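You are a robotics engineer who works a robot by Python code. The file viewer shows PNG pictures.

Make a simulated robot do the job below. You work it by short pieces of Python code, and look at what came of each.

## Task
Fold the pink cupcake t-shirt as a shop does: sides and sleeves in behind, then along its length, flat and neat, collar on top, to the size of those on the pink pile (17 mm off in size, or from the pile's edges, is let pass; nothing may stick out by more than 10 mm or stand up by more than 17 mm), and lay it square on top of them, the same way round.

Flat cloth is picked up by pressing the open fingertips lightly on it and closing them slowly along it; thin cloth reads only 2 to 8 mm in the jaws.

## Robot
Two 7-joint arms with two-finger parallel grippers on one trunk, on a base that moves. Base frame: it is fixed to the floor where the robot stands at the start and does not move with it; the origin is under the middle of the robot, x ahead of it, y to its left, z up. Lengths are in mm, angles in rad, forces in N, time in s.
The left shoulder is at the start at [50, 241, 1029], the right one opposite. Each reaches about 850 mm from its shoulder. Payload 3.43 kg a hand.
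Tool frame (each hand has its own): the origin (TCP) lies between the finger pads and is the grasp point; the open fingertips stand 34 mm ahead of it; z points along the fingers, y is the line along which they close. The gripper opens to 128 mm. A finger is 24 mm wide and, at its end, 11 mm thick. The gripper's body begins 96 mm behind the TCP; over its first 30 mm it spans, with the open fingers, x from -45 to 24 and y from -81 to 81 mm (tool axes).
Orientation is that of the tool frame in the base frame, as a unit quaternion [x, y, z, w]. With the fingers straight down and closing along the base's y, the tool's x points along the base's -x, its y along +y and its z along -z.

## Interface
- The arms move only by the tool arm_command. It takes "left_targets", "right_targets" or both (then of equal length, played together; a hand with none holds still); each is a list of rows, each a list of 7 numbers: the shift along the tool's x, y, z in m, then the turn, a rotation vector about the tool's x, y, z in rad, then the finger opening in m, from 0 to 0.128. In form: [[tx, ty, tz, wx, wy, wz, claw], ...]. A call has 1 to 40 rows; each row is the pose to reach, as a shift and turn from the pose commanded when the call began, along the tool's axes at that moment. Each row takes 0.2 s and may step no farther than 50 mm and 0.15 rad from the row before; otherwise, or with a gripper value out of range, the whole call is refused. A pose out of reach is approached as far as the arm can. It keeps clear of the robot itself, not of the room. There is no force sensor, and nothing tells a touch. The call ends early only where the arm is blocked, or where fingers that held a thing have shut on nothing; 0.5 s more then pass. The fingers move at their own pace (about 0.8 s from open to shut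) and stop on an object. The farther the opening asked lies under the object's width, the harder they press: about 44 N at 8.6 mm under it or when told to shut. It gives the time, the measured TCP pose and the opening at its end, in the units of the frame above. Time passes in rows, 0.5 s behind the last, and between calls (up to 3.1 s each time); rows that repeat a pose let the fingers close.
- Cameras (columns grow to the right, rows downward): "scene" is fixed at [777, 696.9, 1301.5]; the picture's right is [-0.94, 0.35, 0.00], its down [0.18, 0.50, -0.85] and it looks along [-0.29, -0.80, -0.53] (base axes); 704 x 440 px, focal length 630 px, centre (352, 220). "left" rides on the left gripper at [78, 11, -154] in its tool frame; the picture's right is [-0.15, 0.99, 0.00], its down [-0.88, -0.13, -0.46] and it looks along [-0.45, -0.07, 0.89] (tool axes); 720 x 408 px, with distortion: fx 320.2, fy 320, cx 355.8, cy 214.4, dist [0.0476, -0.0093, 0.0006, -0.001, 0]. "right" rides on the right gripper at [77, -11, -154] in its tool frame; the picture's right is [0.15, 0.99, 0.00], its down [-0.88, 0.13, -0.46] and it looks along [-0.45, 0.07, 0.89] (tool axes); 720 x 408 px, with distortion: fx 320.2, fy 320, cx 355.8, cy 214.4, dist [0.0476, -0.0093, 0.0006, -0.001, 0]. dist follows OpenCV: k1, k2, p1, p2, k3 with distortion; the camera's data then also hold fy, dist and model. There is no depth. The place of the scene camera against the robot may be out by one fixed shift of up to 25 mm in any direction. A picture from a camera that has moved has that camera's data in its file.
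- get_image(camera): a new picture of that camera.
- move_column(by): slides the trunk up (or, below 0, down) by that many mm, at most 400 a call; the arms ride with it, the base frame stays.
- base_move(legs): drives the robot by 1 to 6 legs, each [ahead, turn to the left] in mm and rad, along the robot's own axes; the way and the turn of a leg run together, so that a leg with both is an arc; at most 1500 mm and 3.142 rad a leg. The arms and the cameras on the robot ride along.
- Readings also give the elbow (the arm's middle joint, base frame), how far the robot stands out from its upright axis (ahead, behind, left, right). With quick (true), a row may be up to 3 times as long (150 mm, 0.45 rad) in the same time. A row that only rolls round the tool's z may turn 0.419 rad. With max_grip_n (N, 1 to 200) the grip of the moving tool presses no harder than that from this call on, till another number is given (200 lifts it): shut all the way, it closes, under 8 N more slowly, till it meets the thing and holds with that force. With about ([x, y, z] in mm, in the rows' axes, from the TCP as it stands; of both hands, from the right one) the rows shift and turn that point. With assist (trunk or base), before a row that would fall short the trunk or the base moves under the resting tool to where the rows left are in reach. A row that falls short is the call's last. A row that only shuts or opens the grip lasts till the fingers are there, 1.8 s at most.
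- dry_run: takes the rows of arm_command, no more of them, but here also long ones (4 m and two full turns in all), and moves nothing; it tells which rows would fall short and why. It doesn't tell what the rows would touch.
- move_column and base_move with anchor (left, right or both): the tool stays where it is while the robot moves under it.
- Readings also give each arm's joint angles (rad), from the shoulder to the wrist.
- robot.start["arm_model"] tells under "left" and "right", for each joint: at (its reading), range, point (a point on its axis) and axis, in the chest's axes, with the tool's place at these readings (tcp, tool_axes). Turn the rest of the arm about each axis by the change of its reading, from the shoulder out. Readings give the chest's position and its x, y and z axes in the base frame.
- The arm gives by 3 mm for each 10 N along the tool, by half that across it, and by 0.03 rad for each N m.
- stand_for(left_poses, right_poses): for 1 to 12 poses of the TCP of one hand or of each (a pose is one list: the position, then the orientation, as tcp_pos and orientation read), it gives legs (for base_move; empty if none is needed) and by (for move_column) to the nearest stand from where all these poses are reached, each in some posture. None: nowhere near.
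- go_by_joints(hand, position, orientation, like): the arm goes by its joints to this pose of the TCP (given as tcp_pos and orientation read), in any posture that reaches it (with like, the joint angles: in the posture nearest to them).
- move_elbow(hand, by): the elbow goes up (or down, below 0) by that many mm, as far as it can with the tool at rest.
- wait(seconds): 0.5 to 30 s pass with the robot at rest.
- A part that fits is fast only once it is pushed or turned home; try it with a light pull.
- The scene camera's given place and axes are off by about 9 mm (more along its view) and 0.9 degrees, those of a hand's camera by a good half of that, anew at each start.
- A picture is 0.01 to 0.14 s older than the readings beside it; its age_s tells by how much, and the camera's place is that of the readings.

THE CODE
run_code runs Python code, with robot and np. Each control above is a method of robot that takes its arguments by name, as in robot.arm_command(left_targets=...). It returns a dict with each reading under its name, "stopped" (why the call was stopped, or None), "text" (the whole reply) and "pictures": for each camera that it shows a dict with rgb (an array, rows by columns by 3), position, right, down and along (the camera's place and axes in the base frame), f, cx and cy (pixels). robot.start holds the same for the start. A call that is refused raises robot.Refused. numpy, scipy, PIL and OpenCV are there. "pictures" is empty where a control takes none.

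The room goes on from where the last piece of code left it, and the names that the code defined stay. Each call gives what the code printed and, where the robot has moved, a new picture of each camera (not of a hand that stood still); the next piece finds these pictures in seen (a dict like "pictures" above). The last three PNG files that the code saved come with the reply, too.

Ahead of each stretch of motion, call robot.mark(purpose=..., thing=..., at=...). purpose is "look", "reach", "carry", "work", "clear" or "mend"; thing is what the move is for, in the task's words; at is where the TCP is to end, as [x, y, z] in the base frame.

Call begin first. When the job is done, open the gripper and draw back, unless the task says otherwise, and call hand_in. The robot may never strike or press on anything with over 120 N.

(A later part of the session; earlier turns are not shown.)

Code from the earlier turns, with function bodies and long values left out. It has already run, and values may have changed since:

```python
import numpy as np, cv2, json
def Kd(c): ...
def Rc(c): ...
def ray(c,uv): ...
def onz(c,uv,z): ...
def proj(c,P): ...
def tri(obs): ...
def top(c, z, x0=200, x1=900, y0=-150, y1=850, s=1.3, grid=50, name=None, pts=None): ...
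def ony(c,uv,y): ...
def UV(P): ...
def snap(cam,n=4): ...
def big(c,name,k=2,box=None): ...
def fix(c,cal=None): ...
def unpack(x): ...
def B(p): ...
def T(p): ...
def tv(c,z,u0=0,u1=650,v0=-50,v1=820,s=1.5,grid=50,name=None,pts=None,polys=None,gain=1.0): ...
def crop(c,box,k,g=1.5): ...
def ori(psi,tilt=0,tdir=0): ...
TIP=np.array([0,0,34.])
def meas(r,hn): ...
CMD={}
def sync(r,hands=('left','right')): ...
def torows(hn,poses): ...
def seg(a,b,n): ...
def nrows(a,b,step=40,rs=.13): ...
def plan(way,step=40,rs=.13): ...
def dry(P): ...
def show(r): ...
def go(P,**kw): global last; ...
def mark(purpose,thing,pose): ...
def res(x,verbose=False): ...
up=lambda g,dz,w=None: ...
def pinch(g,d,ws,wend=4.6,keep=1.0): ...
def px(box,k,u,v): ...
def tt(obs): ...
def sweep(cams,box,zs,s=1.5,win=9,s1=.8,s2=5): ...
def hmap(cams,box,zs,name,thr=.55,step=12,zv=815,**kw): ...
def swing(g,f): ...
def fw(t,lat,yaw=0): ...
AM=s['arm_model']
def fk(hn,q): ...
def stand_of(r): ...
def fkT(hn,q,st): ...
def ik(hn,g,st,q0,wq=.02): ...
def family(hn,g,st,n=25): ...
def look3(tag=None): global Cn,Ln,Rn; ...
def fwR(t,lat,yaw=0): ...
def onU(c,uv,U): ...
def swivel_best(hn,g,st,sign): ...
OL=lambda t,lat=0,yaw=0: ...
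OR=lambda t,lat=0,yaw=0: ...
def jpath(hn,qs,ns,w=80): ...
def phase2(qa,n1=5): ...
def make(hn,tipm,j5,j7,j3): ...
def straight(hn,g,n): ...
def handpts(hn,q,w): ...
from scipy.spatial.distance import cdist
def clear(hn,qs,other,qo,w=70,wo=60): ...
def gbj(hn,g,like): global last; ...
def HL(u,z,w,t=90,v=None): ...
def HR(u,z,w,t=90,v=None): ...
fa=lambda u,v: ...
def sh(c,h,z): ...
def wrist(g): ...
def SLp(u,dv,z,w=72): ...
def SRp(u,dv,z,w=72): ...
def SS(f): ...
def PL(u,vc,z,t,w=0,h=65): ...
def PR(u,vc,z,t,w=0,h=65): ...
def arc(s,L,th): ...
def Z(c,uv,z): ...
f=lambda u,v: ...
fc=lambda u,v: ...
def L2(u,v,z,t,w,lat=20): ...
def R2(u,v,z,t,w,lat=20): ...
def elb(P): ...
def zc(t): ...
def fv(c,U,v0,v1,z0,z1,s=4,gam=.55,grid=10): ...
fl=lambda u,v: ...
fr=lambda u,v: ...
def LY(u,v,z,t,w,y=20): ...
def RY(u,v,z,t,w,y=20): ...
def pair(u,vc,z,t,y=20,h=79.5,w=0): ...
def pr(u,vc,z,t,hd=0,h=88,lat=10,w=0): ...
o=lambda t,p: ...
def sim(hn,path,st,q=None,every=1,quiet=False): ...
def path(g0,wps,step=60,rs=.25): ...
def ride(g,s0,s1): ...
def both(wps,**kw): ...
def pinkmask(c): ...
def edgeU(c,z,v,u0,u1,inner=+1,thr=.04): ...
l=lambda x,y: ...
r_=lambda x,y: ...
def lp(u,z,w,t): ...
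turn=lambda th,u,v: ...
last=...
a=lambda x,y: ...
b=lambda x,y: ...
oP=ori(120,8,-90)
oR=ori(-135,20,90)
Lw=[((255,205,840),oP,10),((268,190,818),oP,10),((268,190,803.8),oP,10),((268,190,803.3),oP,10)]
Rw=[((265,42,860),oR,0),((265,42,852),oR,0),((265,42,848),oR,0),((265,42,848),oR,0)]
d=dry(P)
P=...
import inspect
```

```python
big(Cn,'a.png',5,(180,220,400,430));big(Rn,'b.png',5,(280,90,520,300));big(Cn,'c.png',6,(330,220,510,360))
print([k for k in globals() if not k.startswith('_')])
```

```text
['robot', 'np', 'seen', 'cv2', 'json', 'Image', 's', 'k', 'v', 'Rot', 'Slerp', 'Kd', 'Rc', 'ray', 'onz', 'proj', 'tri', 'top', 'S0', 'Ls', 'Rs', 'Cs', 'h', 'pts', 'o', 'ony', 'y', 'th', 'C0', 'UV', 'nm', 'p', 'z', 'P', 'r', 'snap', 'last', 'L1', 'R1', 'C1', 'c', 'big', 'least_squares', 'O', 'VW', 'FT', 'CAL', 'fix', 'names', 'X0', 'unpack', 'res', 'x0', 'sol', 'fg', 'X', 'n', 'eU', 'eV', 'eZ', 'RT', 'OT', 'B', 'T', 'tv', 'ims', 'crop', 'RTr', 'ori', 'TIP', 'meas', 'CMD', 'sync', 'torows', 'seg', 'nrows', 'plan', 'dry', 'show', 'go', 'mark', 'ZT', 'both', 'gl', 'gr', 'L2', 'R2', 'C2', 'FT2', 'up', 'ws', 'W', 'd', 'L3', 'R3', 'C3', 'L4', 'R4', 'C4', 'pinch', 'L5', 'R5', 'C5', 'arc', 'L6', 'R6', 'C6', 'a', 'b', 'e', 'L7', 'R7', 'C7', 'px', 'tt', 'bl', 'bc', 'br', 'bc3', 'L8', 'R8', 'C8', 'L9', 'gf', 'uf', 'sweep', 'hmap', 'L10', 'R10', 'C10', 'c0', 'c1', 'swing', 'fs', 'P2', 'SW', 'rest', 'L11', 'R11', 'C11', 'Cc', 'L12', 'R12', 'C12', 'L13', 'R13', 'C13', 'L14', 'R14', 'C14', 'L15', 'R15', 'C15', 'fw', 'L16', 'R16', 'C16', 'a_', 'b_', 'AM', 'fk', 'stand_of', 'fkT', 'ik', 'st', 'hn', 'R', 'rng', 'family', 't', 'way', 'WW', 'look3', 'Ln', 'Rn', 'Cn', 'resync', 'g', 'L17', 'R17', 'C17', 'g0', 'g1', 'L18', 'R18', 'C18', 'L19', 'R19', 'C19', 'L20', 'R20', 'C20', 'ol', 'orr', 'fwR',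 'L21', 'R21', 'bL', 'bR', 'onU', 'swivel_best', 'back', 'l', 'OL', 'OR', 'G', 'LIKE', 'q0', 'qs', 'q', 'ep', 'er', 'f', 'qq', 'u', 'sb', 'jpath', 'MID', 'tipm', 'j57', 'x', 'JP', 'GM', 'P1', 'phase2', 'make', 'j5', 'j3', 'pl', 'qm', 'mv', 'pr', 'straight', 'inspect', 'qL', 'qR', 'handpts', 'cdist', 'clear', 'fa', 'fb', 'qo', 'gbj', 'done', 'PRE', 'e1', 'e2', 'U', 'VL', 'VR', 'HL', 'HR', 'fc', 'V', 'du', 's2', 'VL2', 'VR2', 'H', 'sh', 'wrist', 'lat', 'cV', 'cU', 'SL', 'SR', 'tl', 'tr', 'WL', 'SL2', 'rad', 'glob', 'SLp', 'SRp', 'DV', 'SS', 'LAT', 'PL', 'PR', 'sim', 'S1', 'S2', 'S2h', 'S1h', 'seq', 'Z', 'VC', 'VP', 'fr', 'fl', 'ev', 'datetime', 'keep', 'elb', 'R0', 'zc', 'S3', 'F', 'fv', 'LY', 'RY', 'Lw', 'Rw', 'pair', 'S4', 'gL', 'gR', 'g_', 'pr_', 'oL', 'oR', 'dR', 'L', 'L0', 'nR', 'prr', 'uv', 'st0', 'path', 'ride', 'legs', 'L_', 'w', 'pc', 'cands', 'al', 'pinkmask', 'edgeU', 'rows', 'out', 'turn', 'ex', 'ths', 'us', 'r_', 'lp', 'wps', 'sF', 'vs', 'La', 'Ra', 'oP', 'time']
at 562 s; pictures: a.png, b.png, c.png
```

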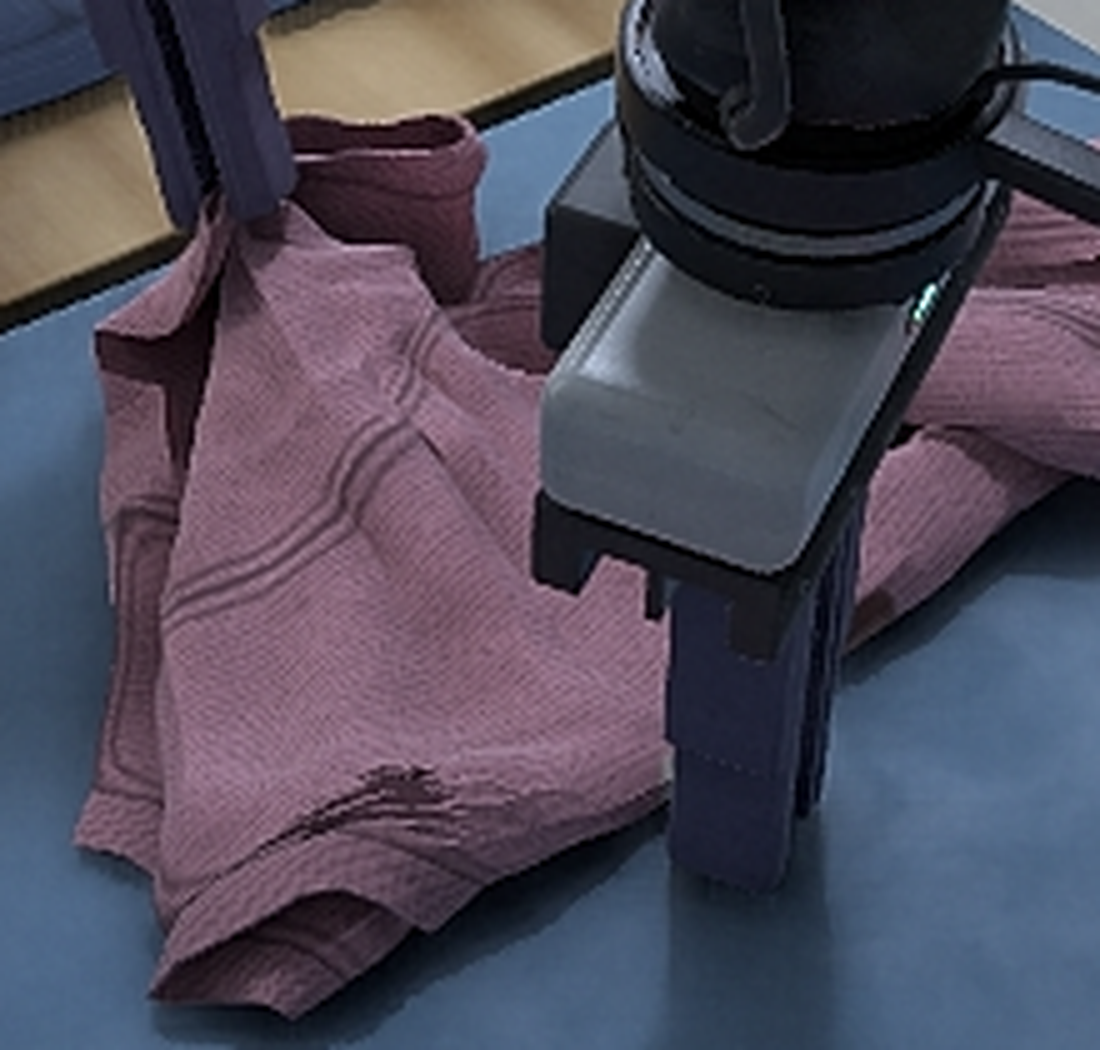

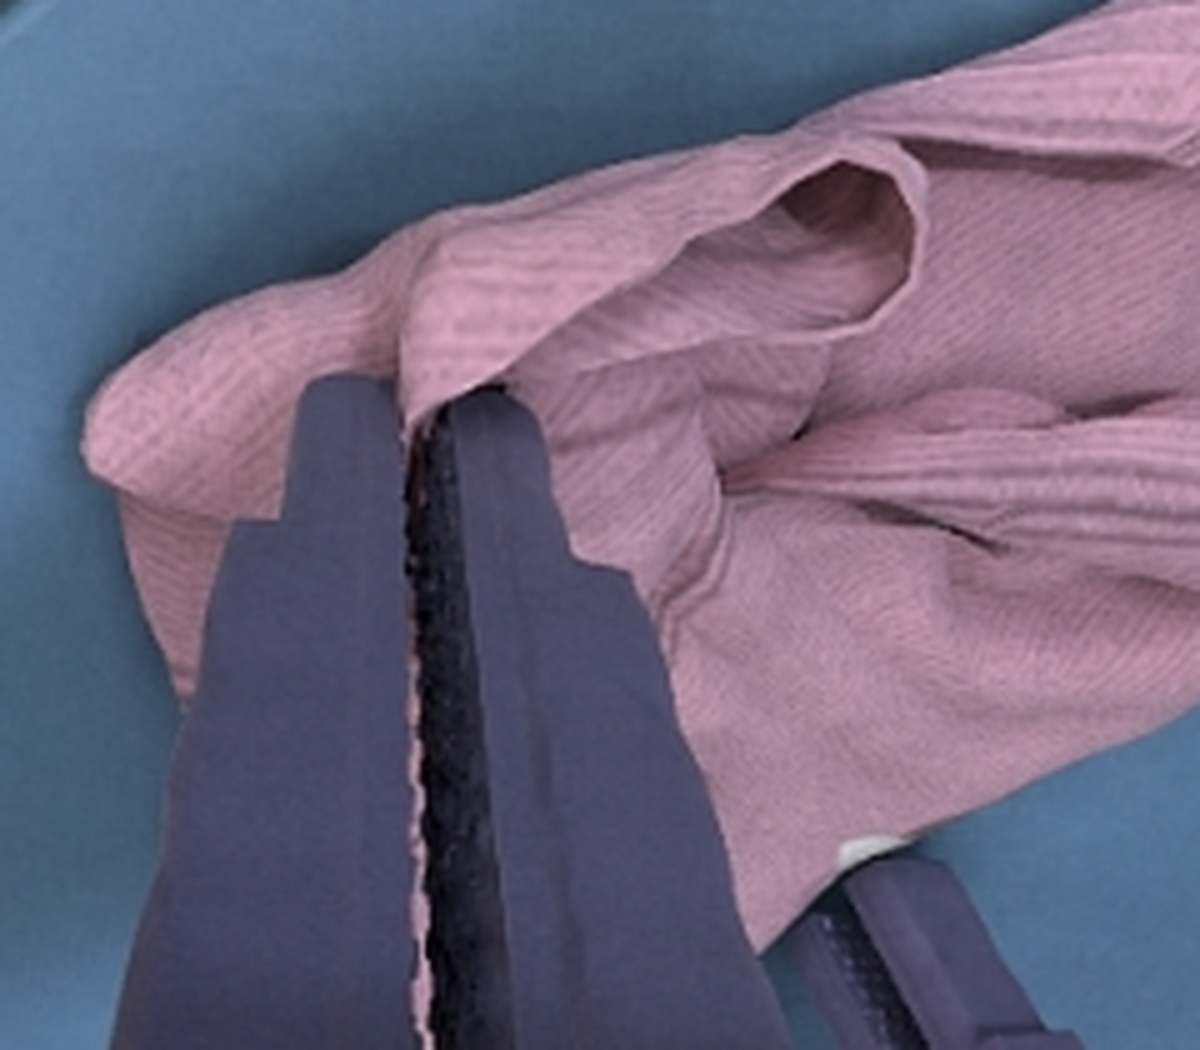

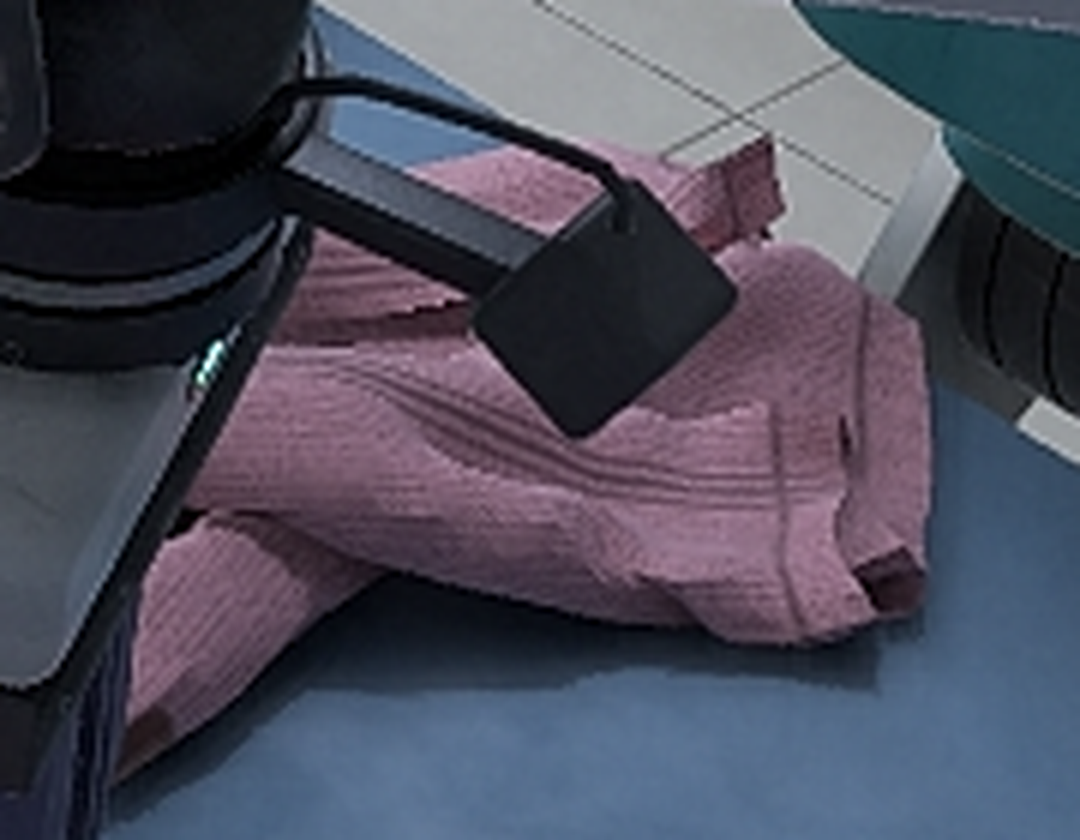

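```python
sc=lambda x,y:(180+x/5,220+y/5); rc=lambda x,y:(280+x/5,90+y/5)
print('left cuff lower corner',tt([(Cn,sc(412,248)),(Rn,rc(700,372))]))
print('left armpit',tt([(Cn,sc(445,320)),(Rn,rc(722,500))]))
print('right cuff lower end',tt([(Cn,sc(480,140)),(Rn,rc(925,210))]))
print('right cuff upper corner',tt([(Cn,sc(97,330)),(Rn,rc(85,450))]))
print('pinch',tt([(Cn,sc(225,205)),(Rn,rc(425,410))]))
for nm,uv in dict(lneck=sc(170,925),ltip=sc(152,995),rtip=sc(75,845),lsh=sc(165,615),rsh=sc(105,510)).items():
    print(nm,[T(onz(fix(Cn),np.array(uv),z)).round() for z in (805,815,825)])
tv(Cn,812,-40,450,-20,400,s=2,name='a.png');tv(Rn,812,-40,450,-20,400,s=2,name='b.png');tv(Ln,812,-40,450,-20,400,s=2,name='c.png');
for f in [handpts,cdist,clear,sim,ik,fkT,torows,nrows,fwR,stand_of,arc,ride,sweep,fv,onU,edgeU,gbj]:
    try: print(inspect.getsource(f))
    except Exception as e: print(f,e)
print(TIP)
```

```text
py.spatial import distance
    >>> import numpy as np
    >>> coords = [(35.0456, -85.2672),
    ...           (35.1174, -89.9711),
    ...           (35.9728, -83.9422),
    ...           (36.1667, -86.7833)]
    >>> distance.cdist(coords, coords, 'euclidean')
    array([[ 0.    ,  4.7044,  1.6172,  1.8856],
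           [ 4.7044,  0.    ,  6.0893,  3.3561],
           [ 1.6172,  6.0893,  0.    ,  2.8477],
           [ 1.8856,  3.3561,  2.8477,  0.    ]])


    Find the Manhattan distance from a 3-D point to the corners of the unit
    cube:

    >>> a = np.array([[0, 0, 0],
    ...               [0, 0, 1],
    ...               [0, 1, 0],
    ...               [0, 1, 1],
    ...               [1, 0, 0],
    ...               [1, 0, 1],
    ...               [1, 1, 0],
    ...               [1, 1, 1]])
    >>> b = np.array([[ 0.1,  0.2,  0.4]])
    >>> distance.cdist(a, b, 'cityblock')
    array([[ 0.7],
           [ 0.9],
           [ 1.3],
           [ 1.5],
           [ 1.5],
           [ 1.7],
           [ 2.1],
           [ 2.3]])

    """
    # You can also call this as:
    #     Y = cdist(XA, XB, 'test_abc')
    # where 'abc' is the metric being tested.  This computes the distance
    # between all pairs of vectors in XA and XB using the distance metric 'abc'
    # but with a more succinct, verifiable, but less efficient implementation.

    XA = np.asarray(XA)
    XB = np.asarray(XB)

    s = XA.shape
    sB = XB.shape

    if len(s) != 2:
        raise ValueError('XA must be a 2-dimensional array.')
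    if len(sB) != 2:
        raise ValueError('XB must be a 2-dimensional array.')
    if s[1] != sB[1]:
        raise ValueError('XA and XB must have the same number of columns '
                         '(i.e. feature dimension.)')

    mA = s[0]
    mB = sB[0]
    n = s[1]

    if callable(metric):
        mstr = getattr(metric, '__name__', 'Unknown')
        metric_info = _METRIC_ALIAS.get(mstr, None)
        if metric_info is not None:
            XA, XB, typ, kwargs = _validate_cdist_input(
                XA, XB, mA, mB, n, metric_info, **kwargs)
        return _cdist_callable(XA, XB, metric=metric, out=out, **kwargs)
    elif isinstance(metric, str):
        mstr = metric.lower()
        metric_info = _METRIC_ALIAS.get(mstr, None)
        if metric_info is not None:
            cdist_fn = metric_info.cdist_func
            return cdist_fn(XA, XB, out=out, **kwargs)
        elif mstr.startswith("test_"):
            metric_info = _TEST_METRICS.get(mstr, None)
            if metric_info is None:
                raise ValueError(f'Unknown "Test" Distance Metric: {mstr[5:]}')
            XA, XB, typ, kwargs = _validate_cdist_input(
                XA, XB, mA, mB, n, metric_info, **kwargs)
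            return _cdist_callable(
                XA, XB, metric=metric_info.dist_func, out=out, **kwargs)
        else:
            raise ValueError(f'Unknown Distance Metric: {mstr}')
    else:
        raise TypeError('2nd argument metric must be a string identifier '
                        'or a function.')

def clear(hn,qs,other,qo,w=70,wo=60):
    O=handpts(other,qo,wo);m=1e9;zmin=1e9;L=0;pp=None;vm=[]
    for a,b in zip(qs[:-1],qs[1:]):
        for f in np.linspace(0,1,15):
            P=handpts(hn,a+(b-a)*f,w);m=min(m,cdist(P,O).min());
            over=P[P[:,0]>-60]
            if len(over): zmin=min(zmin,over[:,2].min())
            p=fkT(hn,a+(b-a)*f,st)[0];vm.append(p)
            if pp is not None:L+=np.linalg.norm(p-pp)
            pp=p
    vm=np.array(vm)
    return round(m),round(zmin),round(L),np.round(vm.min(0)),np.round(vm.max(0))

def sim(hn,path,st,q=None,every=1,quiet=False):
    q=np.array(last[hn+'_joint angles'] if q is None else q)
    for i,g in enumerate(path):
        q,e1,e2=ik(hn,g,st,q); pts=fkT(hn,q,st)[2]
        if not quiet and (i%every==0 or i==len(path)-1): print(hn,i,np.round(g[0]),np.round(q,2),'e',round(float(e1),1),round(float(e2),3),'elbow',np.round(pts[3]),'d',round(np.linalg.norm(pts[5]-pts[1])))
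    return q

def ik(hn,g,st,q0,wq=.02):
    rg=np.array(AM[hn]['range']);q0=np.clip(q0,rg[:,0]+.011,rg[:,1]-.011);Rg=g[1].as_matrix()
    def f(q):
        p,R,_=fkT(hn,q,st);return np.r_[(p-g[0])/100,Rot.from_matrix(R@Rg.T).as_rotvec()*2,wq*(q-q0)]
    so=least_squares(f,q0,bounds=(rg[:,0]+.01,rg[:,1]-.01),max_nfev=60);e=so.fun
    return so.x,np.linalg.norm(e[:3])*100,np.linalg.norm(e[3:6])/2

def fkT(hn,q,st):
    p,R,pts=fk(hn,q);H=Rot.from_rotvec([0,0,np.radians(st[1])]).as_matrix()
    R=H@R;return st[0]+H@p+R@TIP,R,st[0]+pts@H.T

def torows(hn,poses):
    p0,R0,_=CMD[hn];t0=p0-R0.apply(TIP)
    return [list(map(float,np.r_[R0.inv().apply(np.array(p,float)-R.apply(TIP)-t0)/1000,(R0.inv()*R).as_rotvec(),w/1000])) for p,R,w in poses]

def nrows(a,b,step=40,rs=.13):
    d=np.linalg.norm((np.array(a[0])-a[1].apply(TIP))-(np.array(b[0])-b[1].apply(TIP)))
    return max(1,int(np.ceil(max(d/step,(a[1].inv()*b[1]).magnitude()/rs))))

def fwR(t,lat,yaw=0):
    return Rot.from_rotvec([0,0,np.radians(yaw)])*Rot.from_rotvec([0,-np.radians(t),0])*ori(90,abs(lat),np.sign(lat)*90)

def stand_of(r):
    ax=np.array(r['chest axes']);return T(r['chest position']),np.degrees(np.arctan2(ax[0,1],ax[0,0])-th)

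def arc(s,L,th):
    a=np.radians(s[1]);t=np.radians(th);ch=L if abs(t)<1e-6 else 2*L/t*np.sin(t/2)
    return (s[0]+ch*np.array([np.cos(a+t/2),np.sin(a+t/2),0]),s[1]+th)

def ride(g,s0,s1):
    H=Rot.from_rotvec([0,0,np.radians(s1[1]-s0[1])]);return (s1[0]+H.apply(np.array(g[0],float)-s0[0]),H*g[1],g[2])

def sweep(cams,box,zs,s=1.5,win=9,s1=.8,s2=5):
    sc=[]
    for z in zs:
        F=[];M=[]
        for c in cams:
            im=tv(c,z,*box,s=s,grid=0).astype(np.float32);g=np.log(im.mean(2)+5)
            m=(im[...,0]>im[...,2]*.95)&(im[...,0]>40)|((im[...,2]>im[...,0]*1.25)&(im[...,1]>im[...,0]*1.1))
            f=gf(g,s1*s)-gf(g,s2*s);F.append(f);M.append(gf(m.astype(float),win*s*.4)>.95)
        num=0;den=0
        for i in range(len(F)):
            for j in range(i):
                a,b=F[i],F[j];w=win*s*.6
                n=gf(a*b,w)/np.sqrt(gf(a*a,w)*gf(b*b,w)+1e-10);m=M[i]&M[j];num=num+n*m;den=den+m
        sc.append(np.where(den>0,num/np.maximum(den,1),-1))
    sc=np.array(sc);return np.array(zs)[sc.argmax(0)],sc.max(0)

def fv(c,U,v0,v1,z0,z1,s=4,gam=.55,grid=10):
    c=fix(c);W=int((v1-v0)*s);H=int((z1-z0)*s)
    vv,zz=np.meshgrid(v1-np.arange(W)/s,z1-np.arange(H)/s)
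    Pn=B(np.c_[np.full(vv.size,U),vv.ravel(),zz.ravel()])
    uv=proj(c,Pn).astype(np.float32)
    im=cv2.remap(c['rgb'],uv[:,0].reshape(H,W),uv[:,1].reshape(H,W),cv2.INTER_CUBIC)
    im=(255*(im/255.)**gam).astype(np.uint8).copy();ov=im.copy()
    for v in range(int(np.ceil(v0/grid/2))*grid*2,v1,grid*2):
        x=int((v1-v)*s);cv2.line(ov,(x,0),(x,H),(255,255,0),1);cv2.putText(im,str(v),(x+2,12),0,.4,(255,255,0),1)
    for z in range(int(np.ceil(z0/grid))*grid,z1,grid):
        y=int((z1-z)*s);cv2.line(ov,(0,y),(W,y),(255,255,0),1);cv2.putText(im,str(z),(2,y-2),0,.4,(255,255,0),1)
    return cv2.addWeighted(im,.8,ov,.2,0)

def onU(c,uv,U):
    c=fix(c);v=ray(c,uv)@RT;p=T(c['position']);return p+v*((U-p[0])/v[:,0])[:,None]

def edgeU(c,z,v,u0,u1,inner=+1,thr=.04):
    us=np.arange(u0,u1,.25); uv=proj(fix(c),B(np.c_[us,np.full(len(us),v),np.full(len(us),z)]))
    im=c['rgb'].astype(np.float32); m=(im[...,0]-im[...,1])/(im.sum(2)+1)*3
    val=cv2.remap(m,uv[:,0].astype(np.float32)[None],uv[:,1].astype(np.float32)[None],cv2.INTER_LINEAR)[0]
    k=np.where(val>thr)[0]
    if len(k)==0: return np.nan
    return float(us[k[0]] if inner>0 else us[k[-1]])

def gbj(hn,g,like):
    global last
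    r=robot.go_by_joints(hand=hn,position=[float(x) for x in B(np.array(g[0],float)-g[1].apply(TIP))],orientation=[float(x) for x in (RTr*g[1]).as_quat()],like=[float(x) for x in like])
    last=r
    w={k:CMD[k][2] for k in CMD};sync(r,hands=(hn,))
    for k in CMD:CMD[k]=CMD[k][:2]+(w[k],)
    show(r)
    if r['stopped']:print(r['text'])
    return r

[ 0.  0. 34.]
at 562 s; pictures: a.png, b.png, c.png
```

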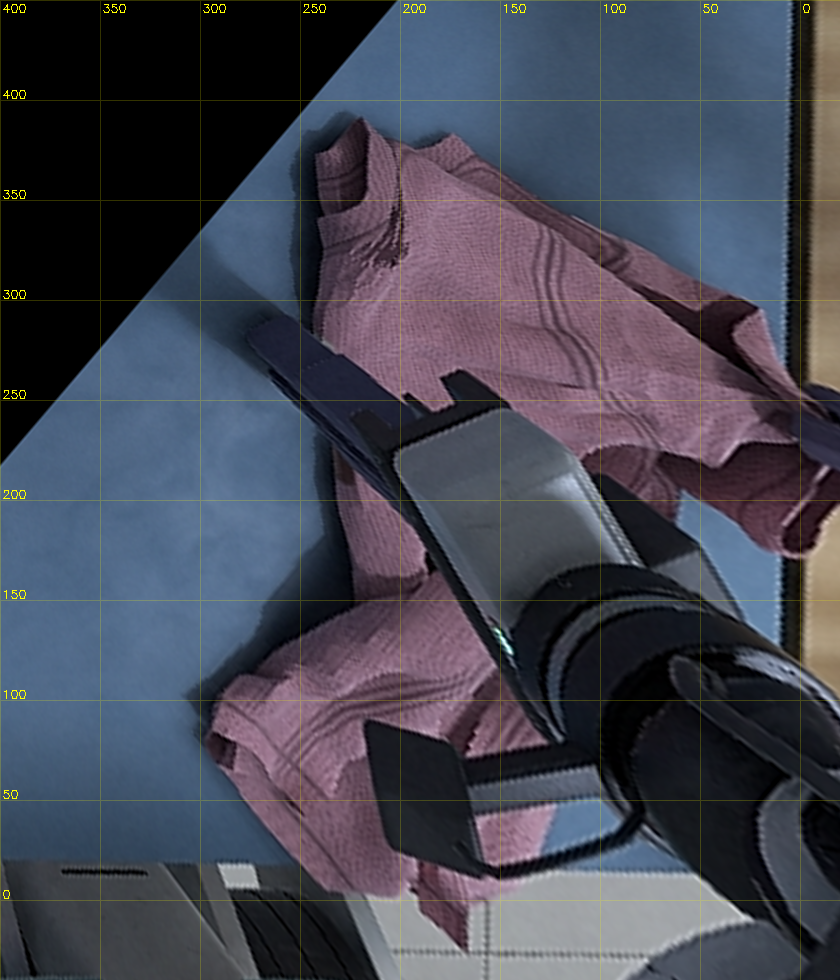

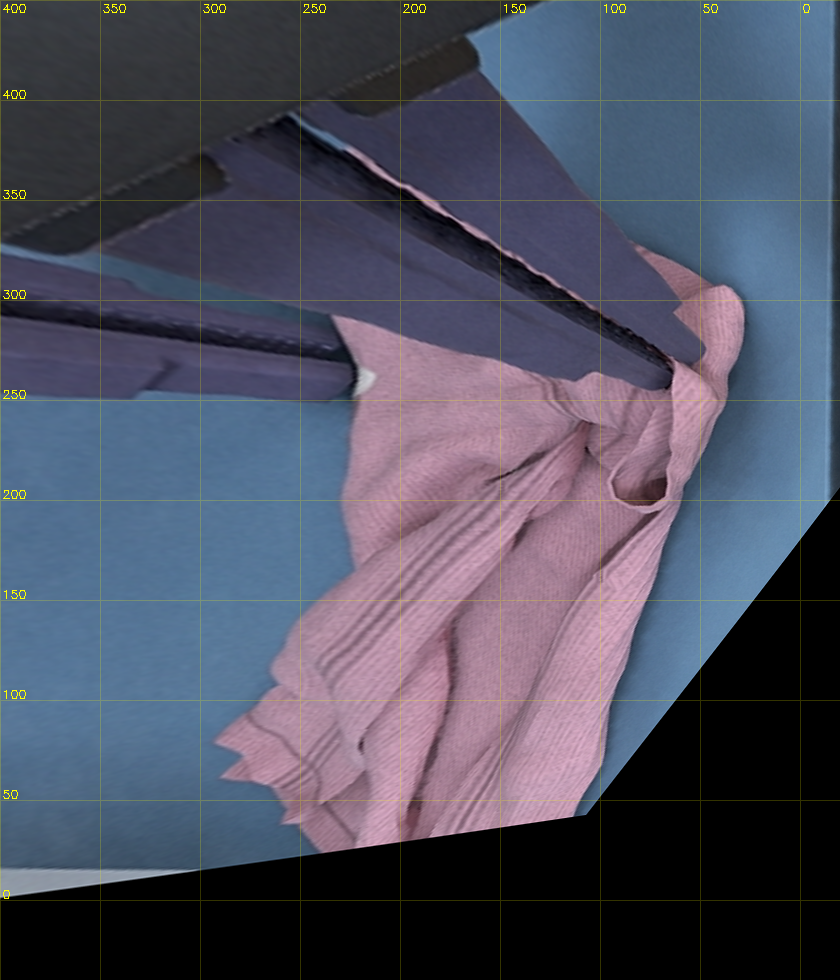

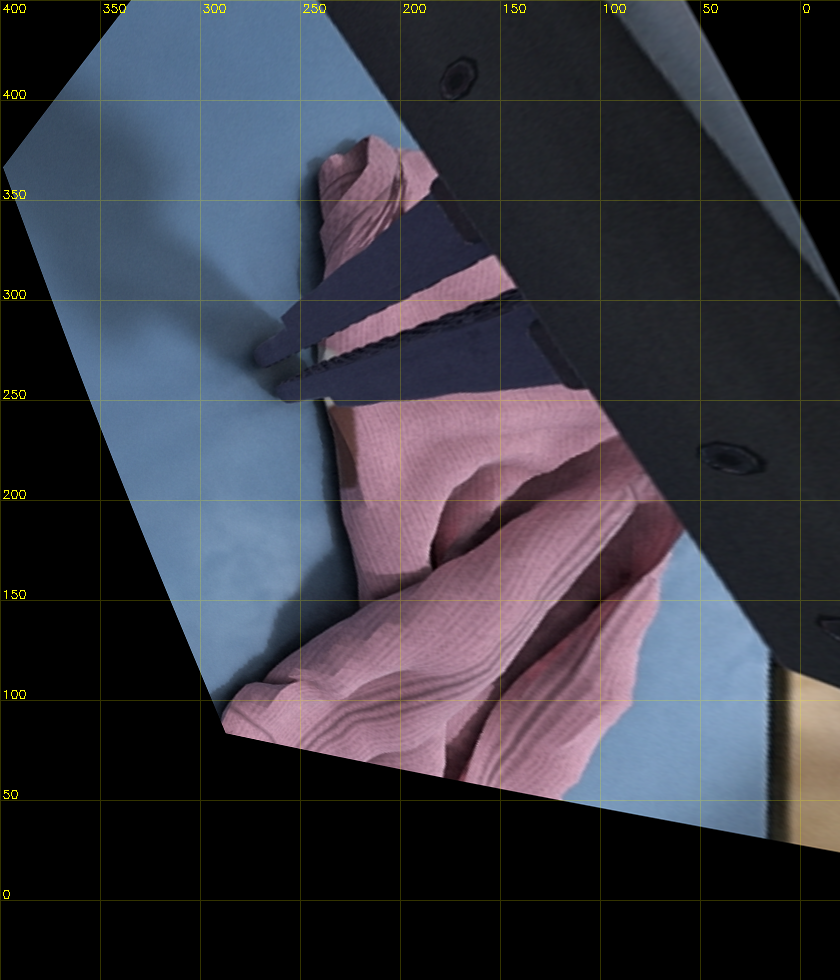

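```python
print('left cuff lower corner',tt([(Cn,sc(412,248)),(Rn,rc(700,372))]))
print('left armpit',tt([(Cn,sc(445,320)),(Rn,rc(722,500))]))
print('right cuff lower end',tt([(Cn,sc(480,140)),(Rn,rc(925,210))]))
print('right cuff upper corner',tt([(Cn,sc(97,330)),(Rn,rc(85,450))]))
print('pinch',tt([(Cn,sc(225,205)),(Rn,rc(425,410))]))
print(last['left_joint angles'],last['right_joint angles'],AM['left']['range'],AM['right']['range'],stand_of(last))
```

```text
left cuff lower corner (array([230.7,  68.6, 831.9]), [[-0.6, 0.2], [1.2, -0.2]])
left armpit (array([238.6,  94.7, 828.2]), [[-0.6, 0.2], [1.1, -0.2]])
right cuff lower end (array([200.1,  55.7, 844.5]), [[-0.4, 0.2], [1.1, -0.2]])
right cuff upper corner (array([301. ,  31.2, 819.9]), [[-1.1, 0.0], [2.0, -0.6]])
pinch (array([261.2,  37.9, 843.8]), [[1.9, -0.5], [-4.0, 1.0]])
[1.796, 0.332, -1.775, 1.45, 1.869, -1.346, 0.023] [1.785, 0.855, -1.658, 1.62, 1.967, -1.395, -0.035] [[-1.15192, 2.96706], [-0.40143, 2.56563], [-2.56563, 2.56563], [0.03491, 2.51327], [-2.86234, 2.86234], [-2.00713, 2.00713], [-3.00197, 3.00197]] [[-1.15192, 2.96706], [-0.40143, 2.56563], [-2.56563, 2.56563], [0.03491, 2.51327], [-2.86234, 2.86234], [-2.00713, 2.00713], [-3.00197, 3.00197]] (array([-230.39522058,  216.9515207 , 1033.7       ]), np.float64(0.2794691150987665))
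at 562 s; pictures: none, as the robot has not moved
```

```python
oA=ori(54,20,-105)
g=((303,95,868),oA,38)
P=plan({'left':[((275,235,850),ori(105,11,-95),18),((295,150,875),ori(70,17,-102),32),g]},step=45,rs=.14)
d=dry(P)
q=sim('left',P['left'],stand_of(last),quiet=True);st=stand_of(last)
from scipy.spatial.distance import cdist
print(cdist(handpts('left',q,38),handpts('right',np.array(last['right_joint angles']),4)).min(),len(P['left']))
if 'every row' in d['text']:
    mark('mend','left sleeve of the pink cupcake t-shirt',g);go(P,max_grip_n=200);look3();big(Ln,'a.png',2);big(Cn,'b.png',4,(150,180,420,440))
```

```text
every row is in reach
60.15461816708601 10
left tip [303.2  95.4 867.5] err [ 0.2  0.4 -0.5] rot err [ 0.003  0.003 -0.002] w 39.3 elbow [ 119.  396. 1081.] q [1.726, -0.141, -1.531, 0.716, 1.948, -1.503, -1.332]
right tip [264.8  42.7 848. ] err [-0.2  0.7 -0. ] rot err [ 0.    -0.004  0.006] w 4.1 elbow [  36. -244. 1078.] q [1.787, 0.855, -1.658, 1.62, 1.967, -1.395, -0.035]
stopped None t 564.8 chest [-230.  217. 1033.] [630.0, 280.0, 300.0, 530.0]
at 565 s; pictures: scene, left, a.png, b.png
```

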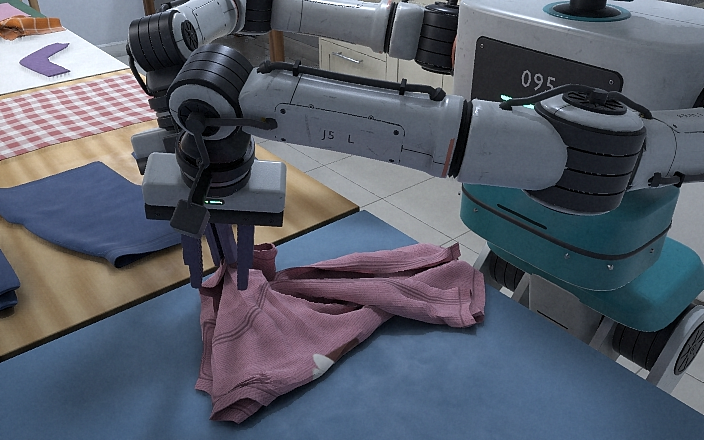

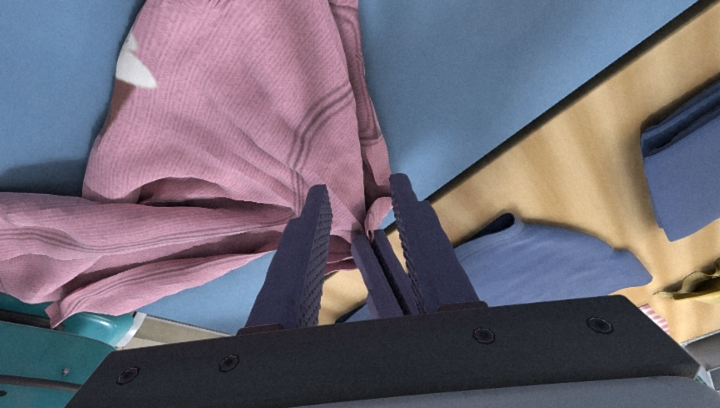

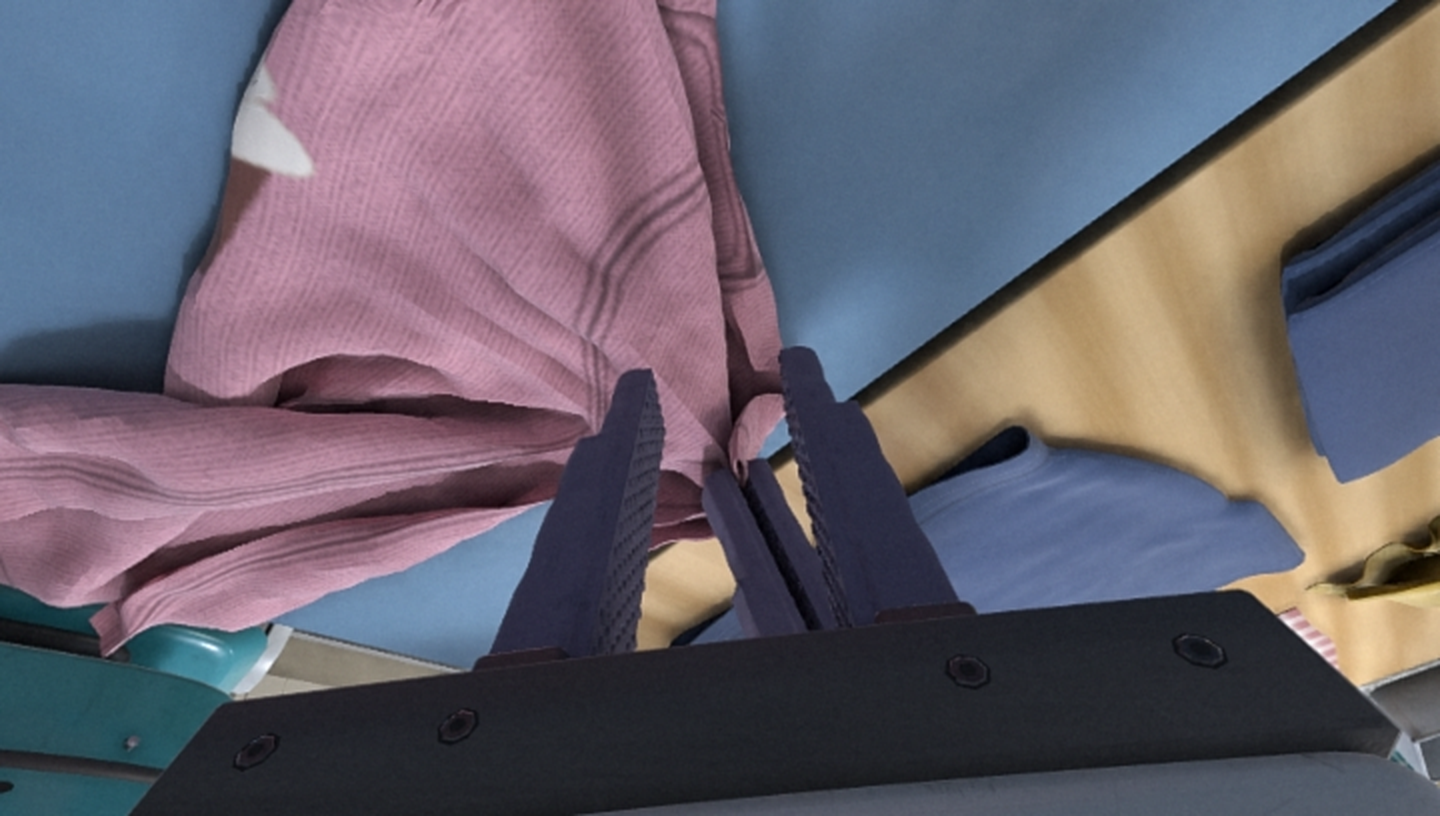

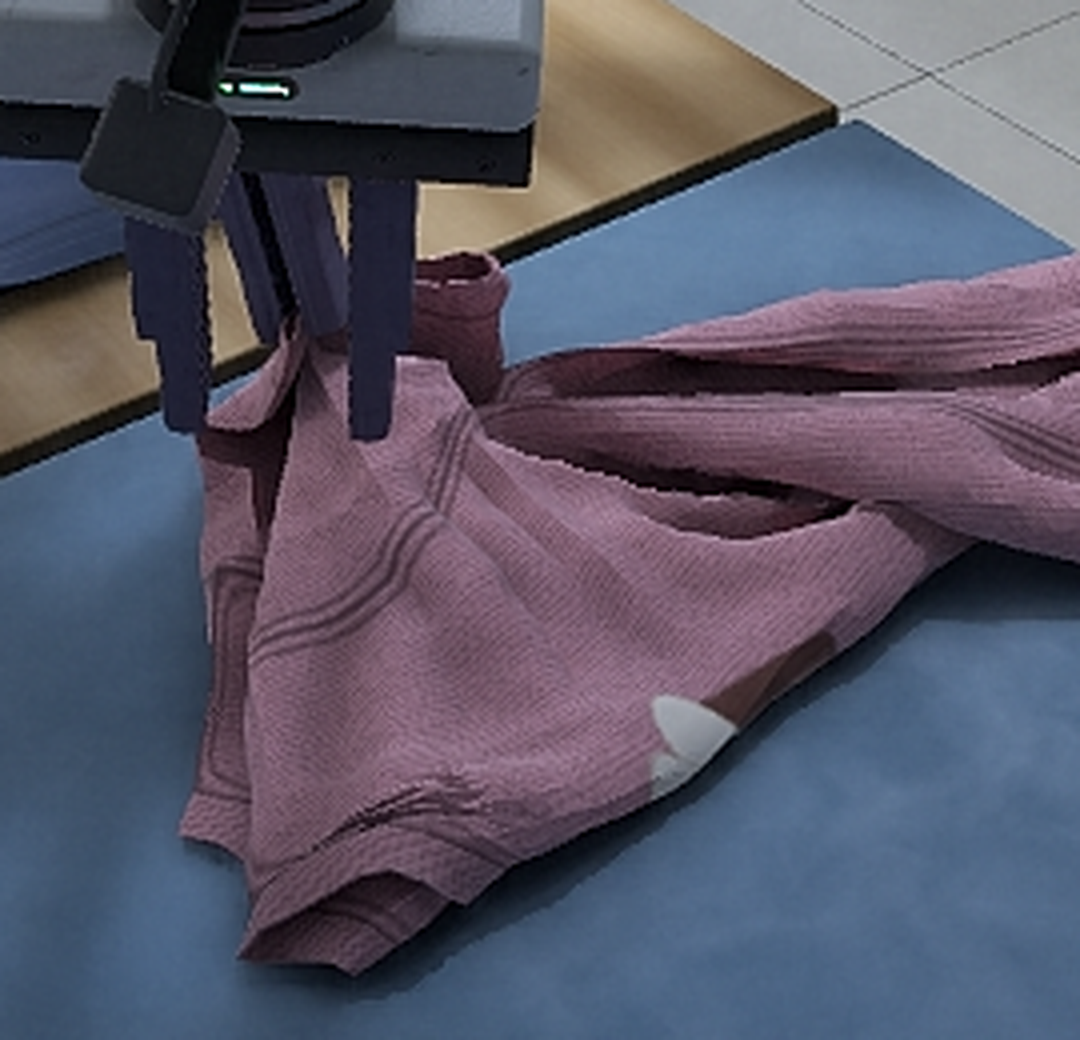

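```python
sc=lambda x,y:(150+x/4,180+y/4); lc=lambda x,y:(x/2,y/2)
print('shoulder seam on ridge',tt([(Cn,sc(252,652)),(Ln,lc(700,172))]))
print('seam kink',tt([(Cn,sc(425,510)),(Ln,lc(588,335))]))
print('seam bend',tt([(Cn,sc(385,585)),(Ln,lc(603,262))]))
print('right shoulder',tt([(Cn,sc(210,570)),(Ln,lc(762,272))]))
print('ridge top',tt([(Cn,sc(303,345)),(Ln,lc(728,462))]))
print('frosting',tt([(Cn,sc(653,703)),(Ln,lc(311,172))]))
hmap([Ln,Cn],(220,380,20,220),np.arange(802,850,1.5),'a.png',zv=822)
```

```text
shoulder seam on ridge (array([338.9, 131.6, 817.6]), [[-1.3, 0.3], [-2.1, 1.0]])
seam kink (array([274.4, 123.6, 828.9]), [[0.1, -0.1], [0.1, -0.1]])
seam bend (array([296.1, 134.5, 819.7]), [[-0.2, 0.1], [-0.3, 0.2]])
right shoulder (array([326.8,  82.7, 808.7]), [[-1.5, 0.2], [-2.1, 0.7]])
ridge top (array([265.2,  40.5, 838.2]), [[-0.1, 0.0], [-0.1, 0.1]])
frosting (array([259.5, 213.3, 809.9]), [[0.7, -0.7], [1.0, -1.4]])
at 565 s; pictures: a.png
```

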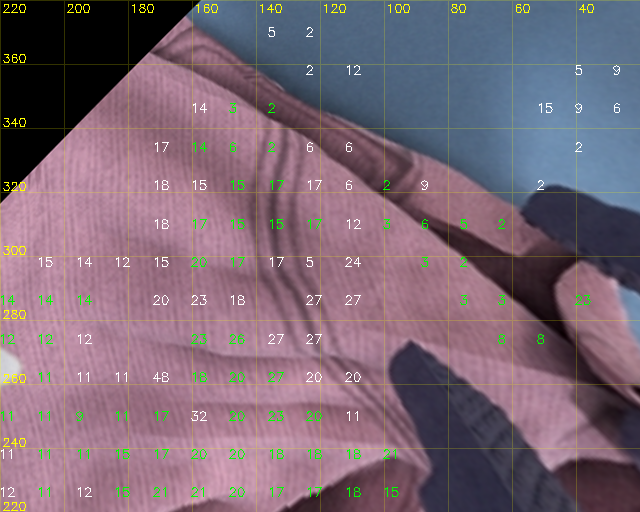

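```python
oA=ori(63,22,-108)
g=((294,85,817),oA,28)
P=plan({'left':[((297,89,840),oA,28),g]},step=[30,12])
d=dry(P)
if 'every row' in d['text']:
    mark('mend','left sleeve of the pink cupcake t-shirt',g);go(P);look3();big(Ln,'a.png',4,(240,80,480,280));big(Cn,'b.png',6,(170,230,330,380))
```

```text
every row is in reach
left tip [294.1  85.5 816.1] err [ 0.1  0.5 -0.9] rot err [ 0.002  0.003 -0.001] w 28.2 elbow [ 124.  403. 1050.] q [1.625, -0.119, -1.543, 0.782, 1.916, -1.415, -1.161]
right tip [264.8  42.6 848. ] err [-0.2  0.6 -0. ] rot err [ 0.    -0.004  0.006] w 4.1 elbow [  36. -244. 1078.] q [1.787, 0.855, -1.658, 1.62, 1.967, -1.395, -0.035]
stopped None t 565.9 chest [-230.  217. 1033.] [620.0, 280.0, 300.0, 530.0]
at 566 s; pictures: scene, left, a.png, b.png
```

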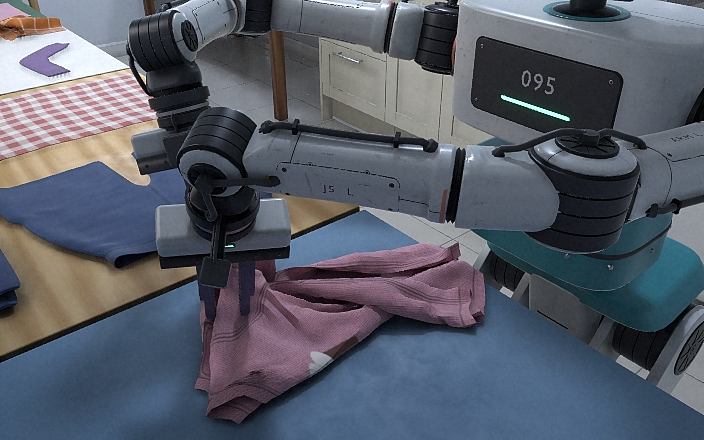

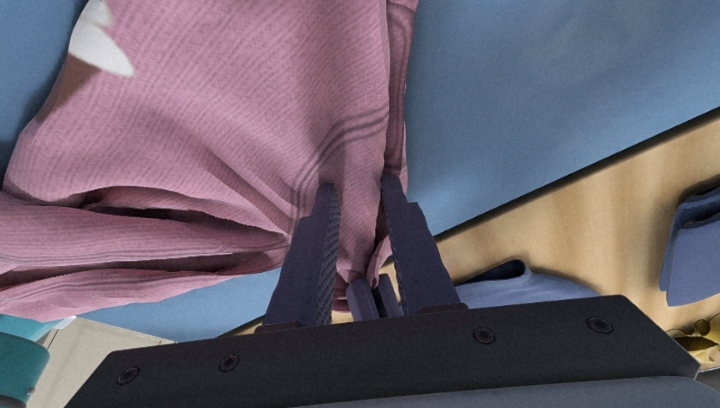

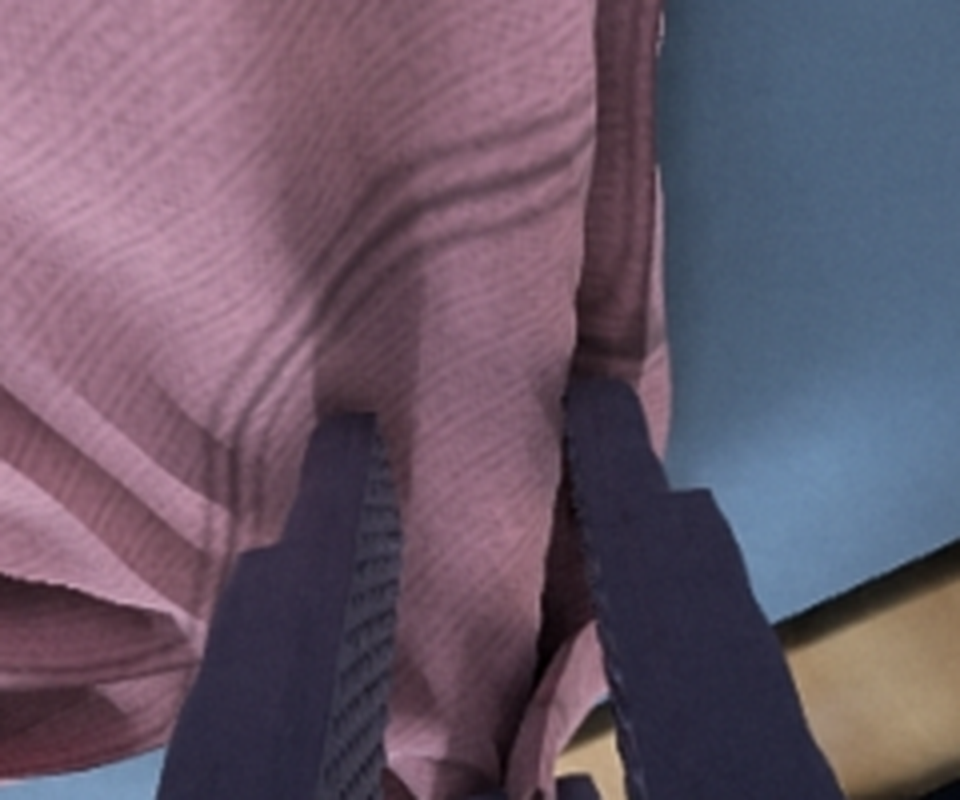

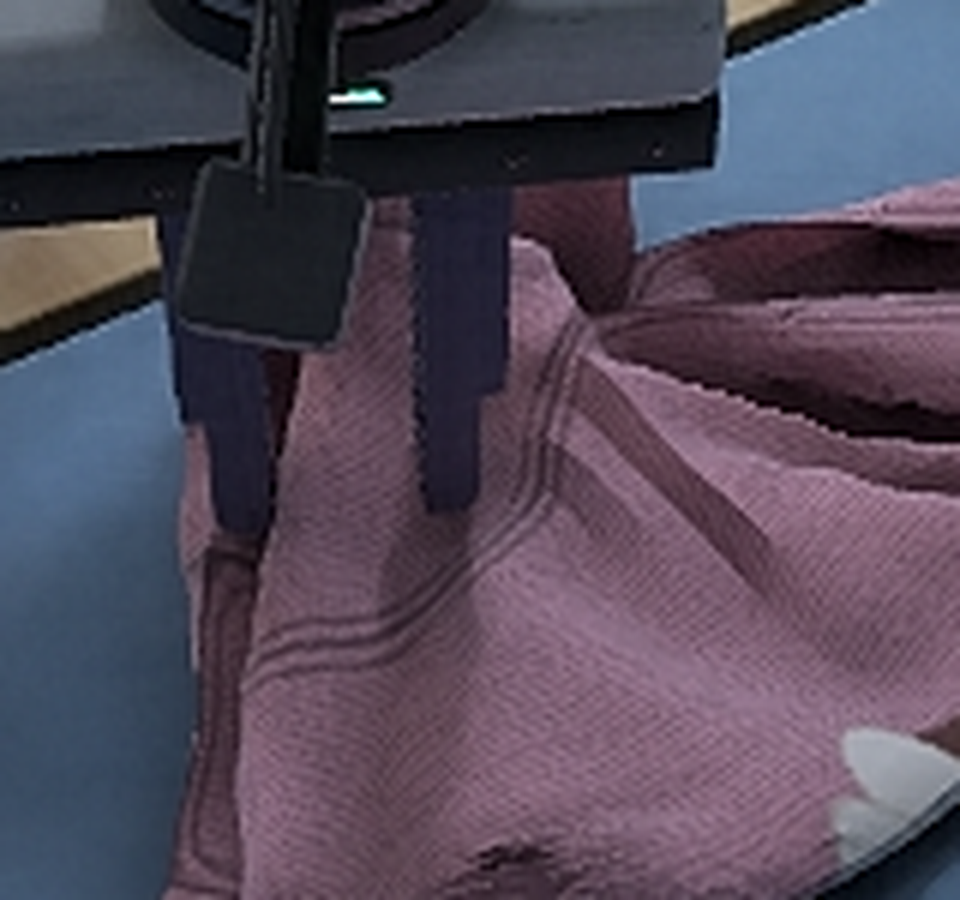

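```python
g=CMD['left']
ws=pinch(g,(0.89,-0.45,0),[22,16,10,0,0,0],keep=0.3)
mark('mend','left sleeve of the pink cupcake t-shirt',((305,118,845),g[1],0))
go({'left':ws})
print('w',last['left_width'])
if last['left_width']>1.5:
    g=CMD['left']
    go(plan({'left':[((298,92,830),g[1],0),((303,112,845),g[1],0)]},step=8))
look3();big(Ln,'a.png',2);big(Cn,'b.png',4,(150,180,420,440));big(Rn,'c.png',2)
```

```text
left tip [297.5  83.4 816.8] err [ 0.4 -0.  -0.2] rot err [ 0.002  0.003 -0.001] w 2.7 elbow [ 123.  397. 1050.] q [1.625, -0.14, -1.539, 0.74, 1.918, -1.424, -1.182]
right tip [264.8  42.7 848. ] err [-0.2  0.7 -0. ] rot err [ 0.    -0.004  0.006] w 4.1 elbow [  36. -244. 1078.] q [1.787, 0.855, -1.658, 1.62, 1.967, -1.395, -0.035]
stopped None t 577.6 chest [-230.  217. 1033.] [620.0, 280.0, 300.0, 530.0]
w 2.7
left tip [303.  112.3 844.7] err [ 0.   0.3 -0.3] rot err [ 0.     0.002 -0.001] w 2.7 elbow [ 125.  422. 1066.] q [1.674, -0.058, -1.536, 0.805, 1.953, -1.464, -1.183]
right tip [264.7  42.3 847.8] err [-0.3  0.3 -0.2] rot err [-0.001 -0.002  0.005] w 3.6 elbow [  36. -244. 1079.] q [1.785, 0.855, -1.66, 1.621, 1.965, -1.393, -0.035]
stopped None t 579.4 chest [-230.  217. 1034.] [620.0, 280.0, 290.0, 530.0]
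at 581 s; pictures: scene, left, a.png, b.png, c.png
```

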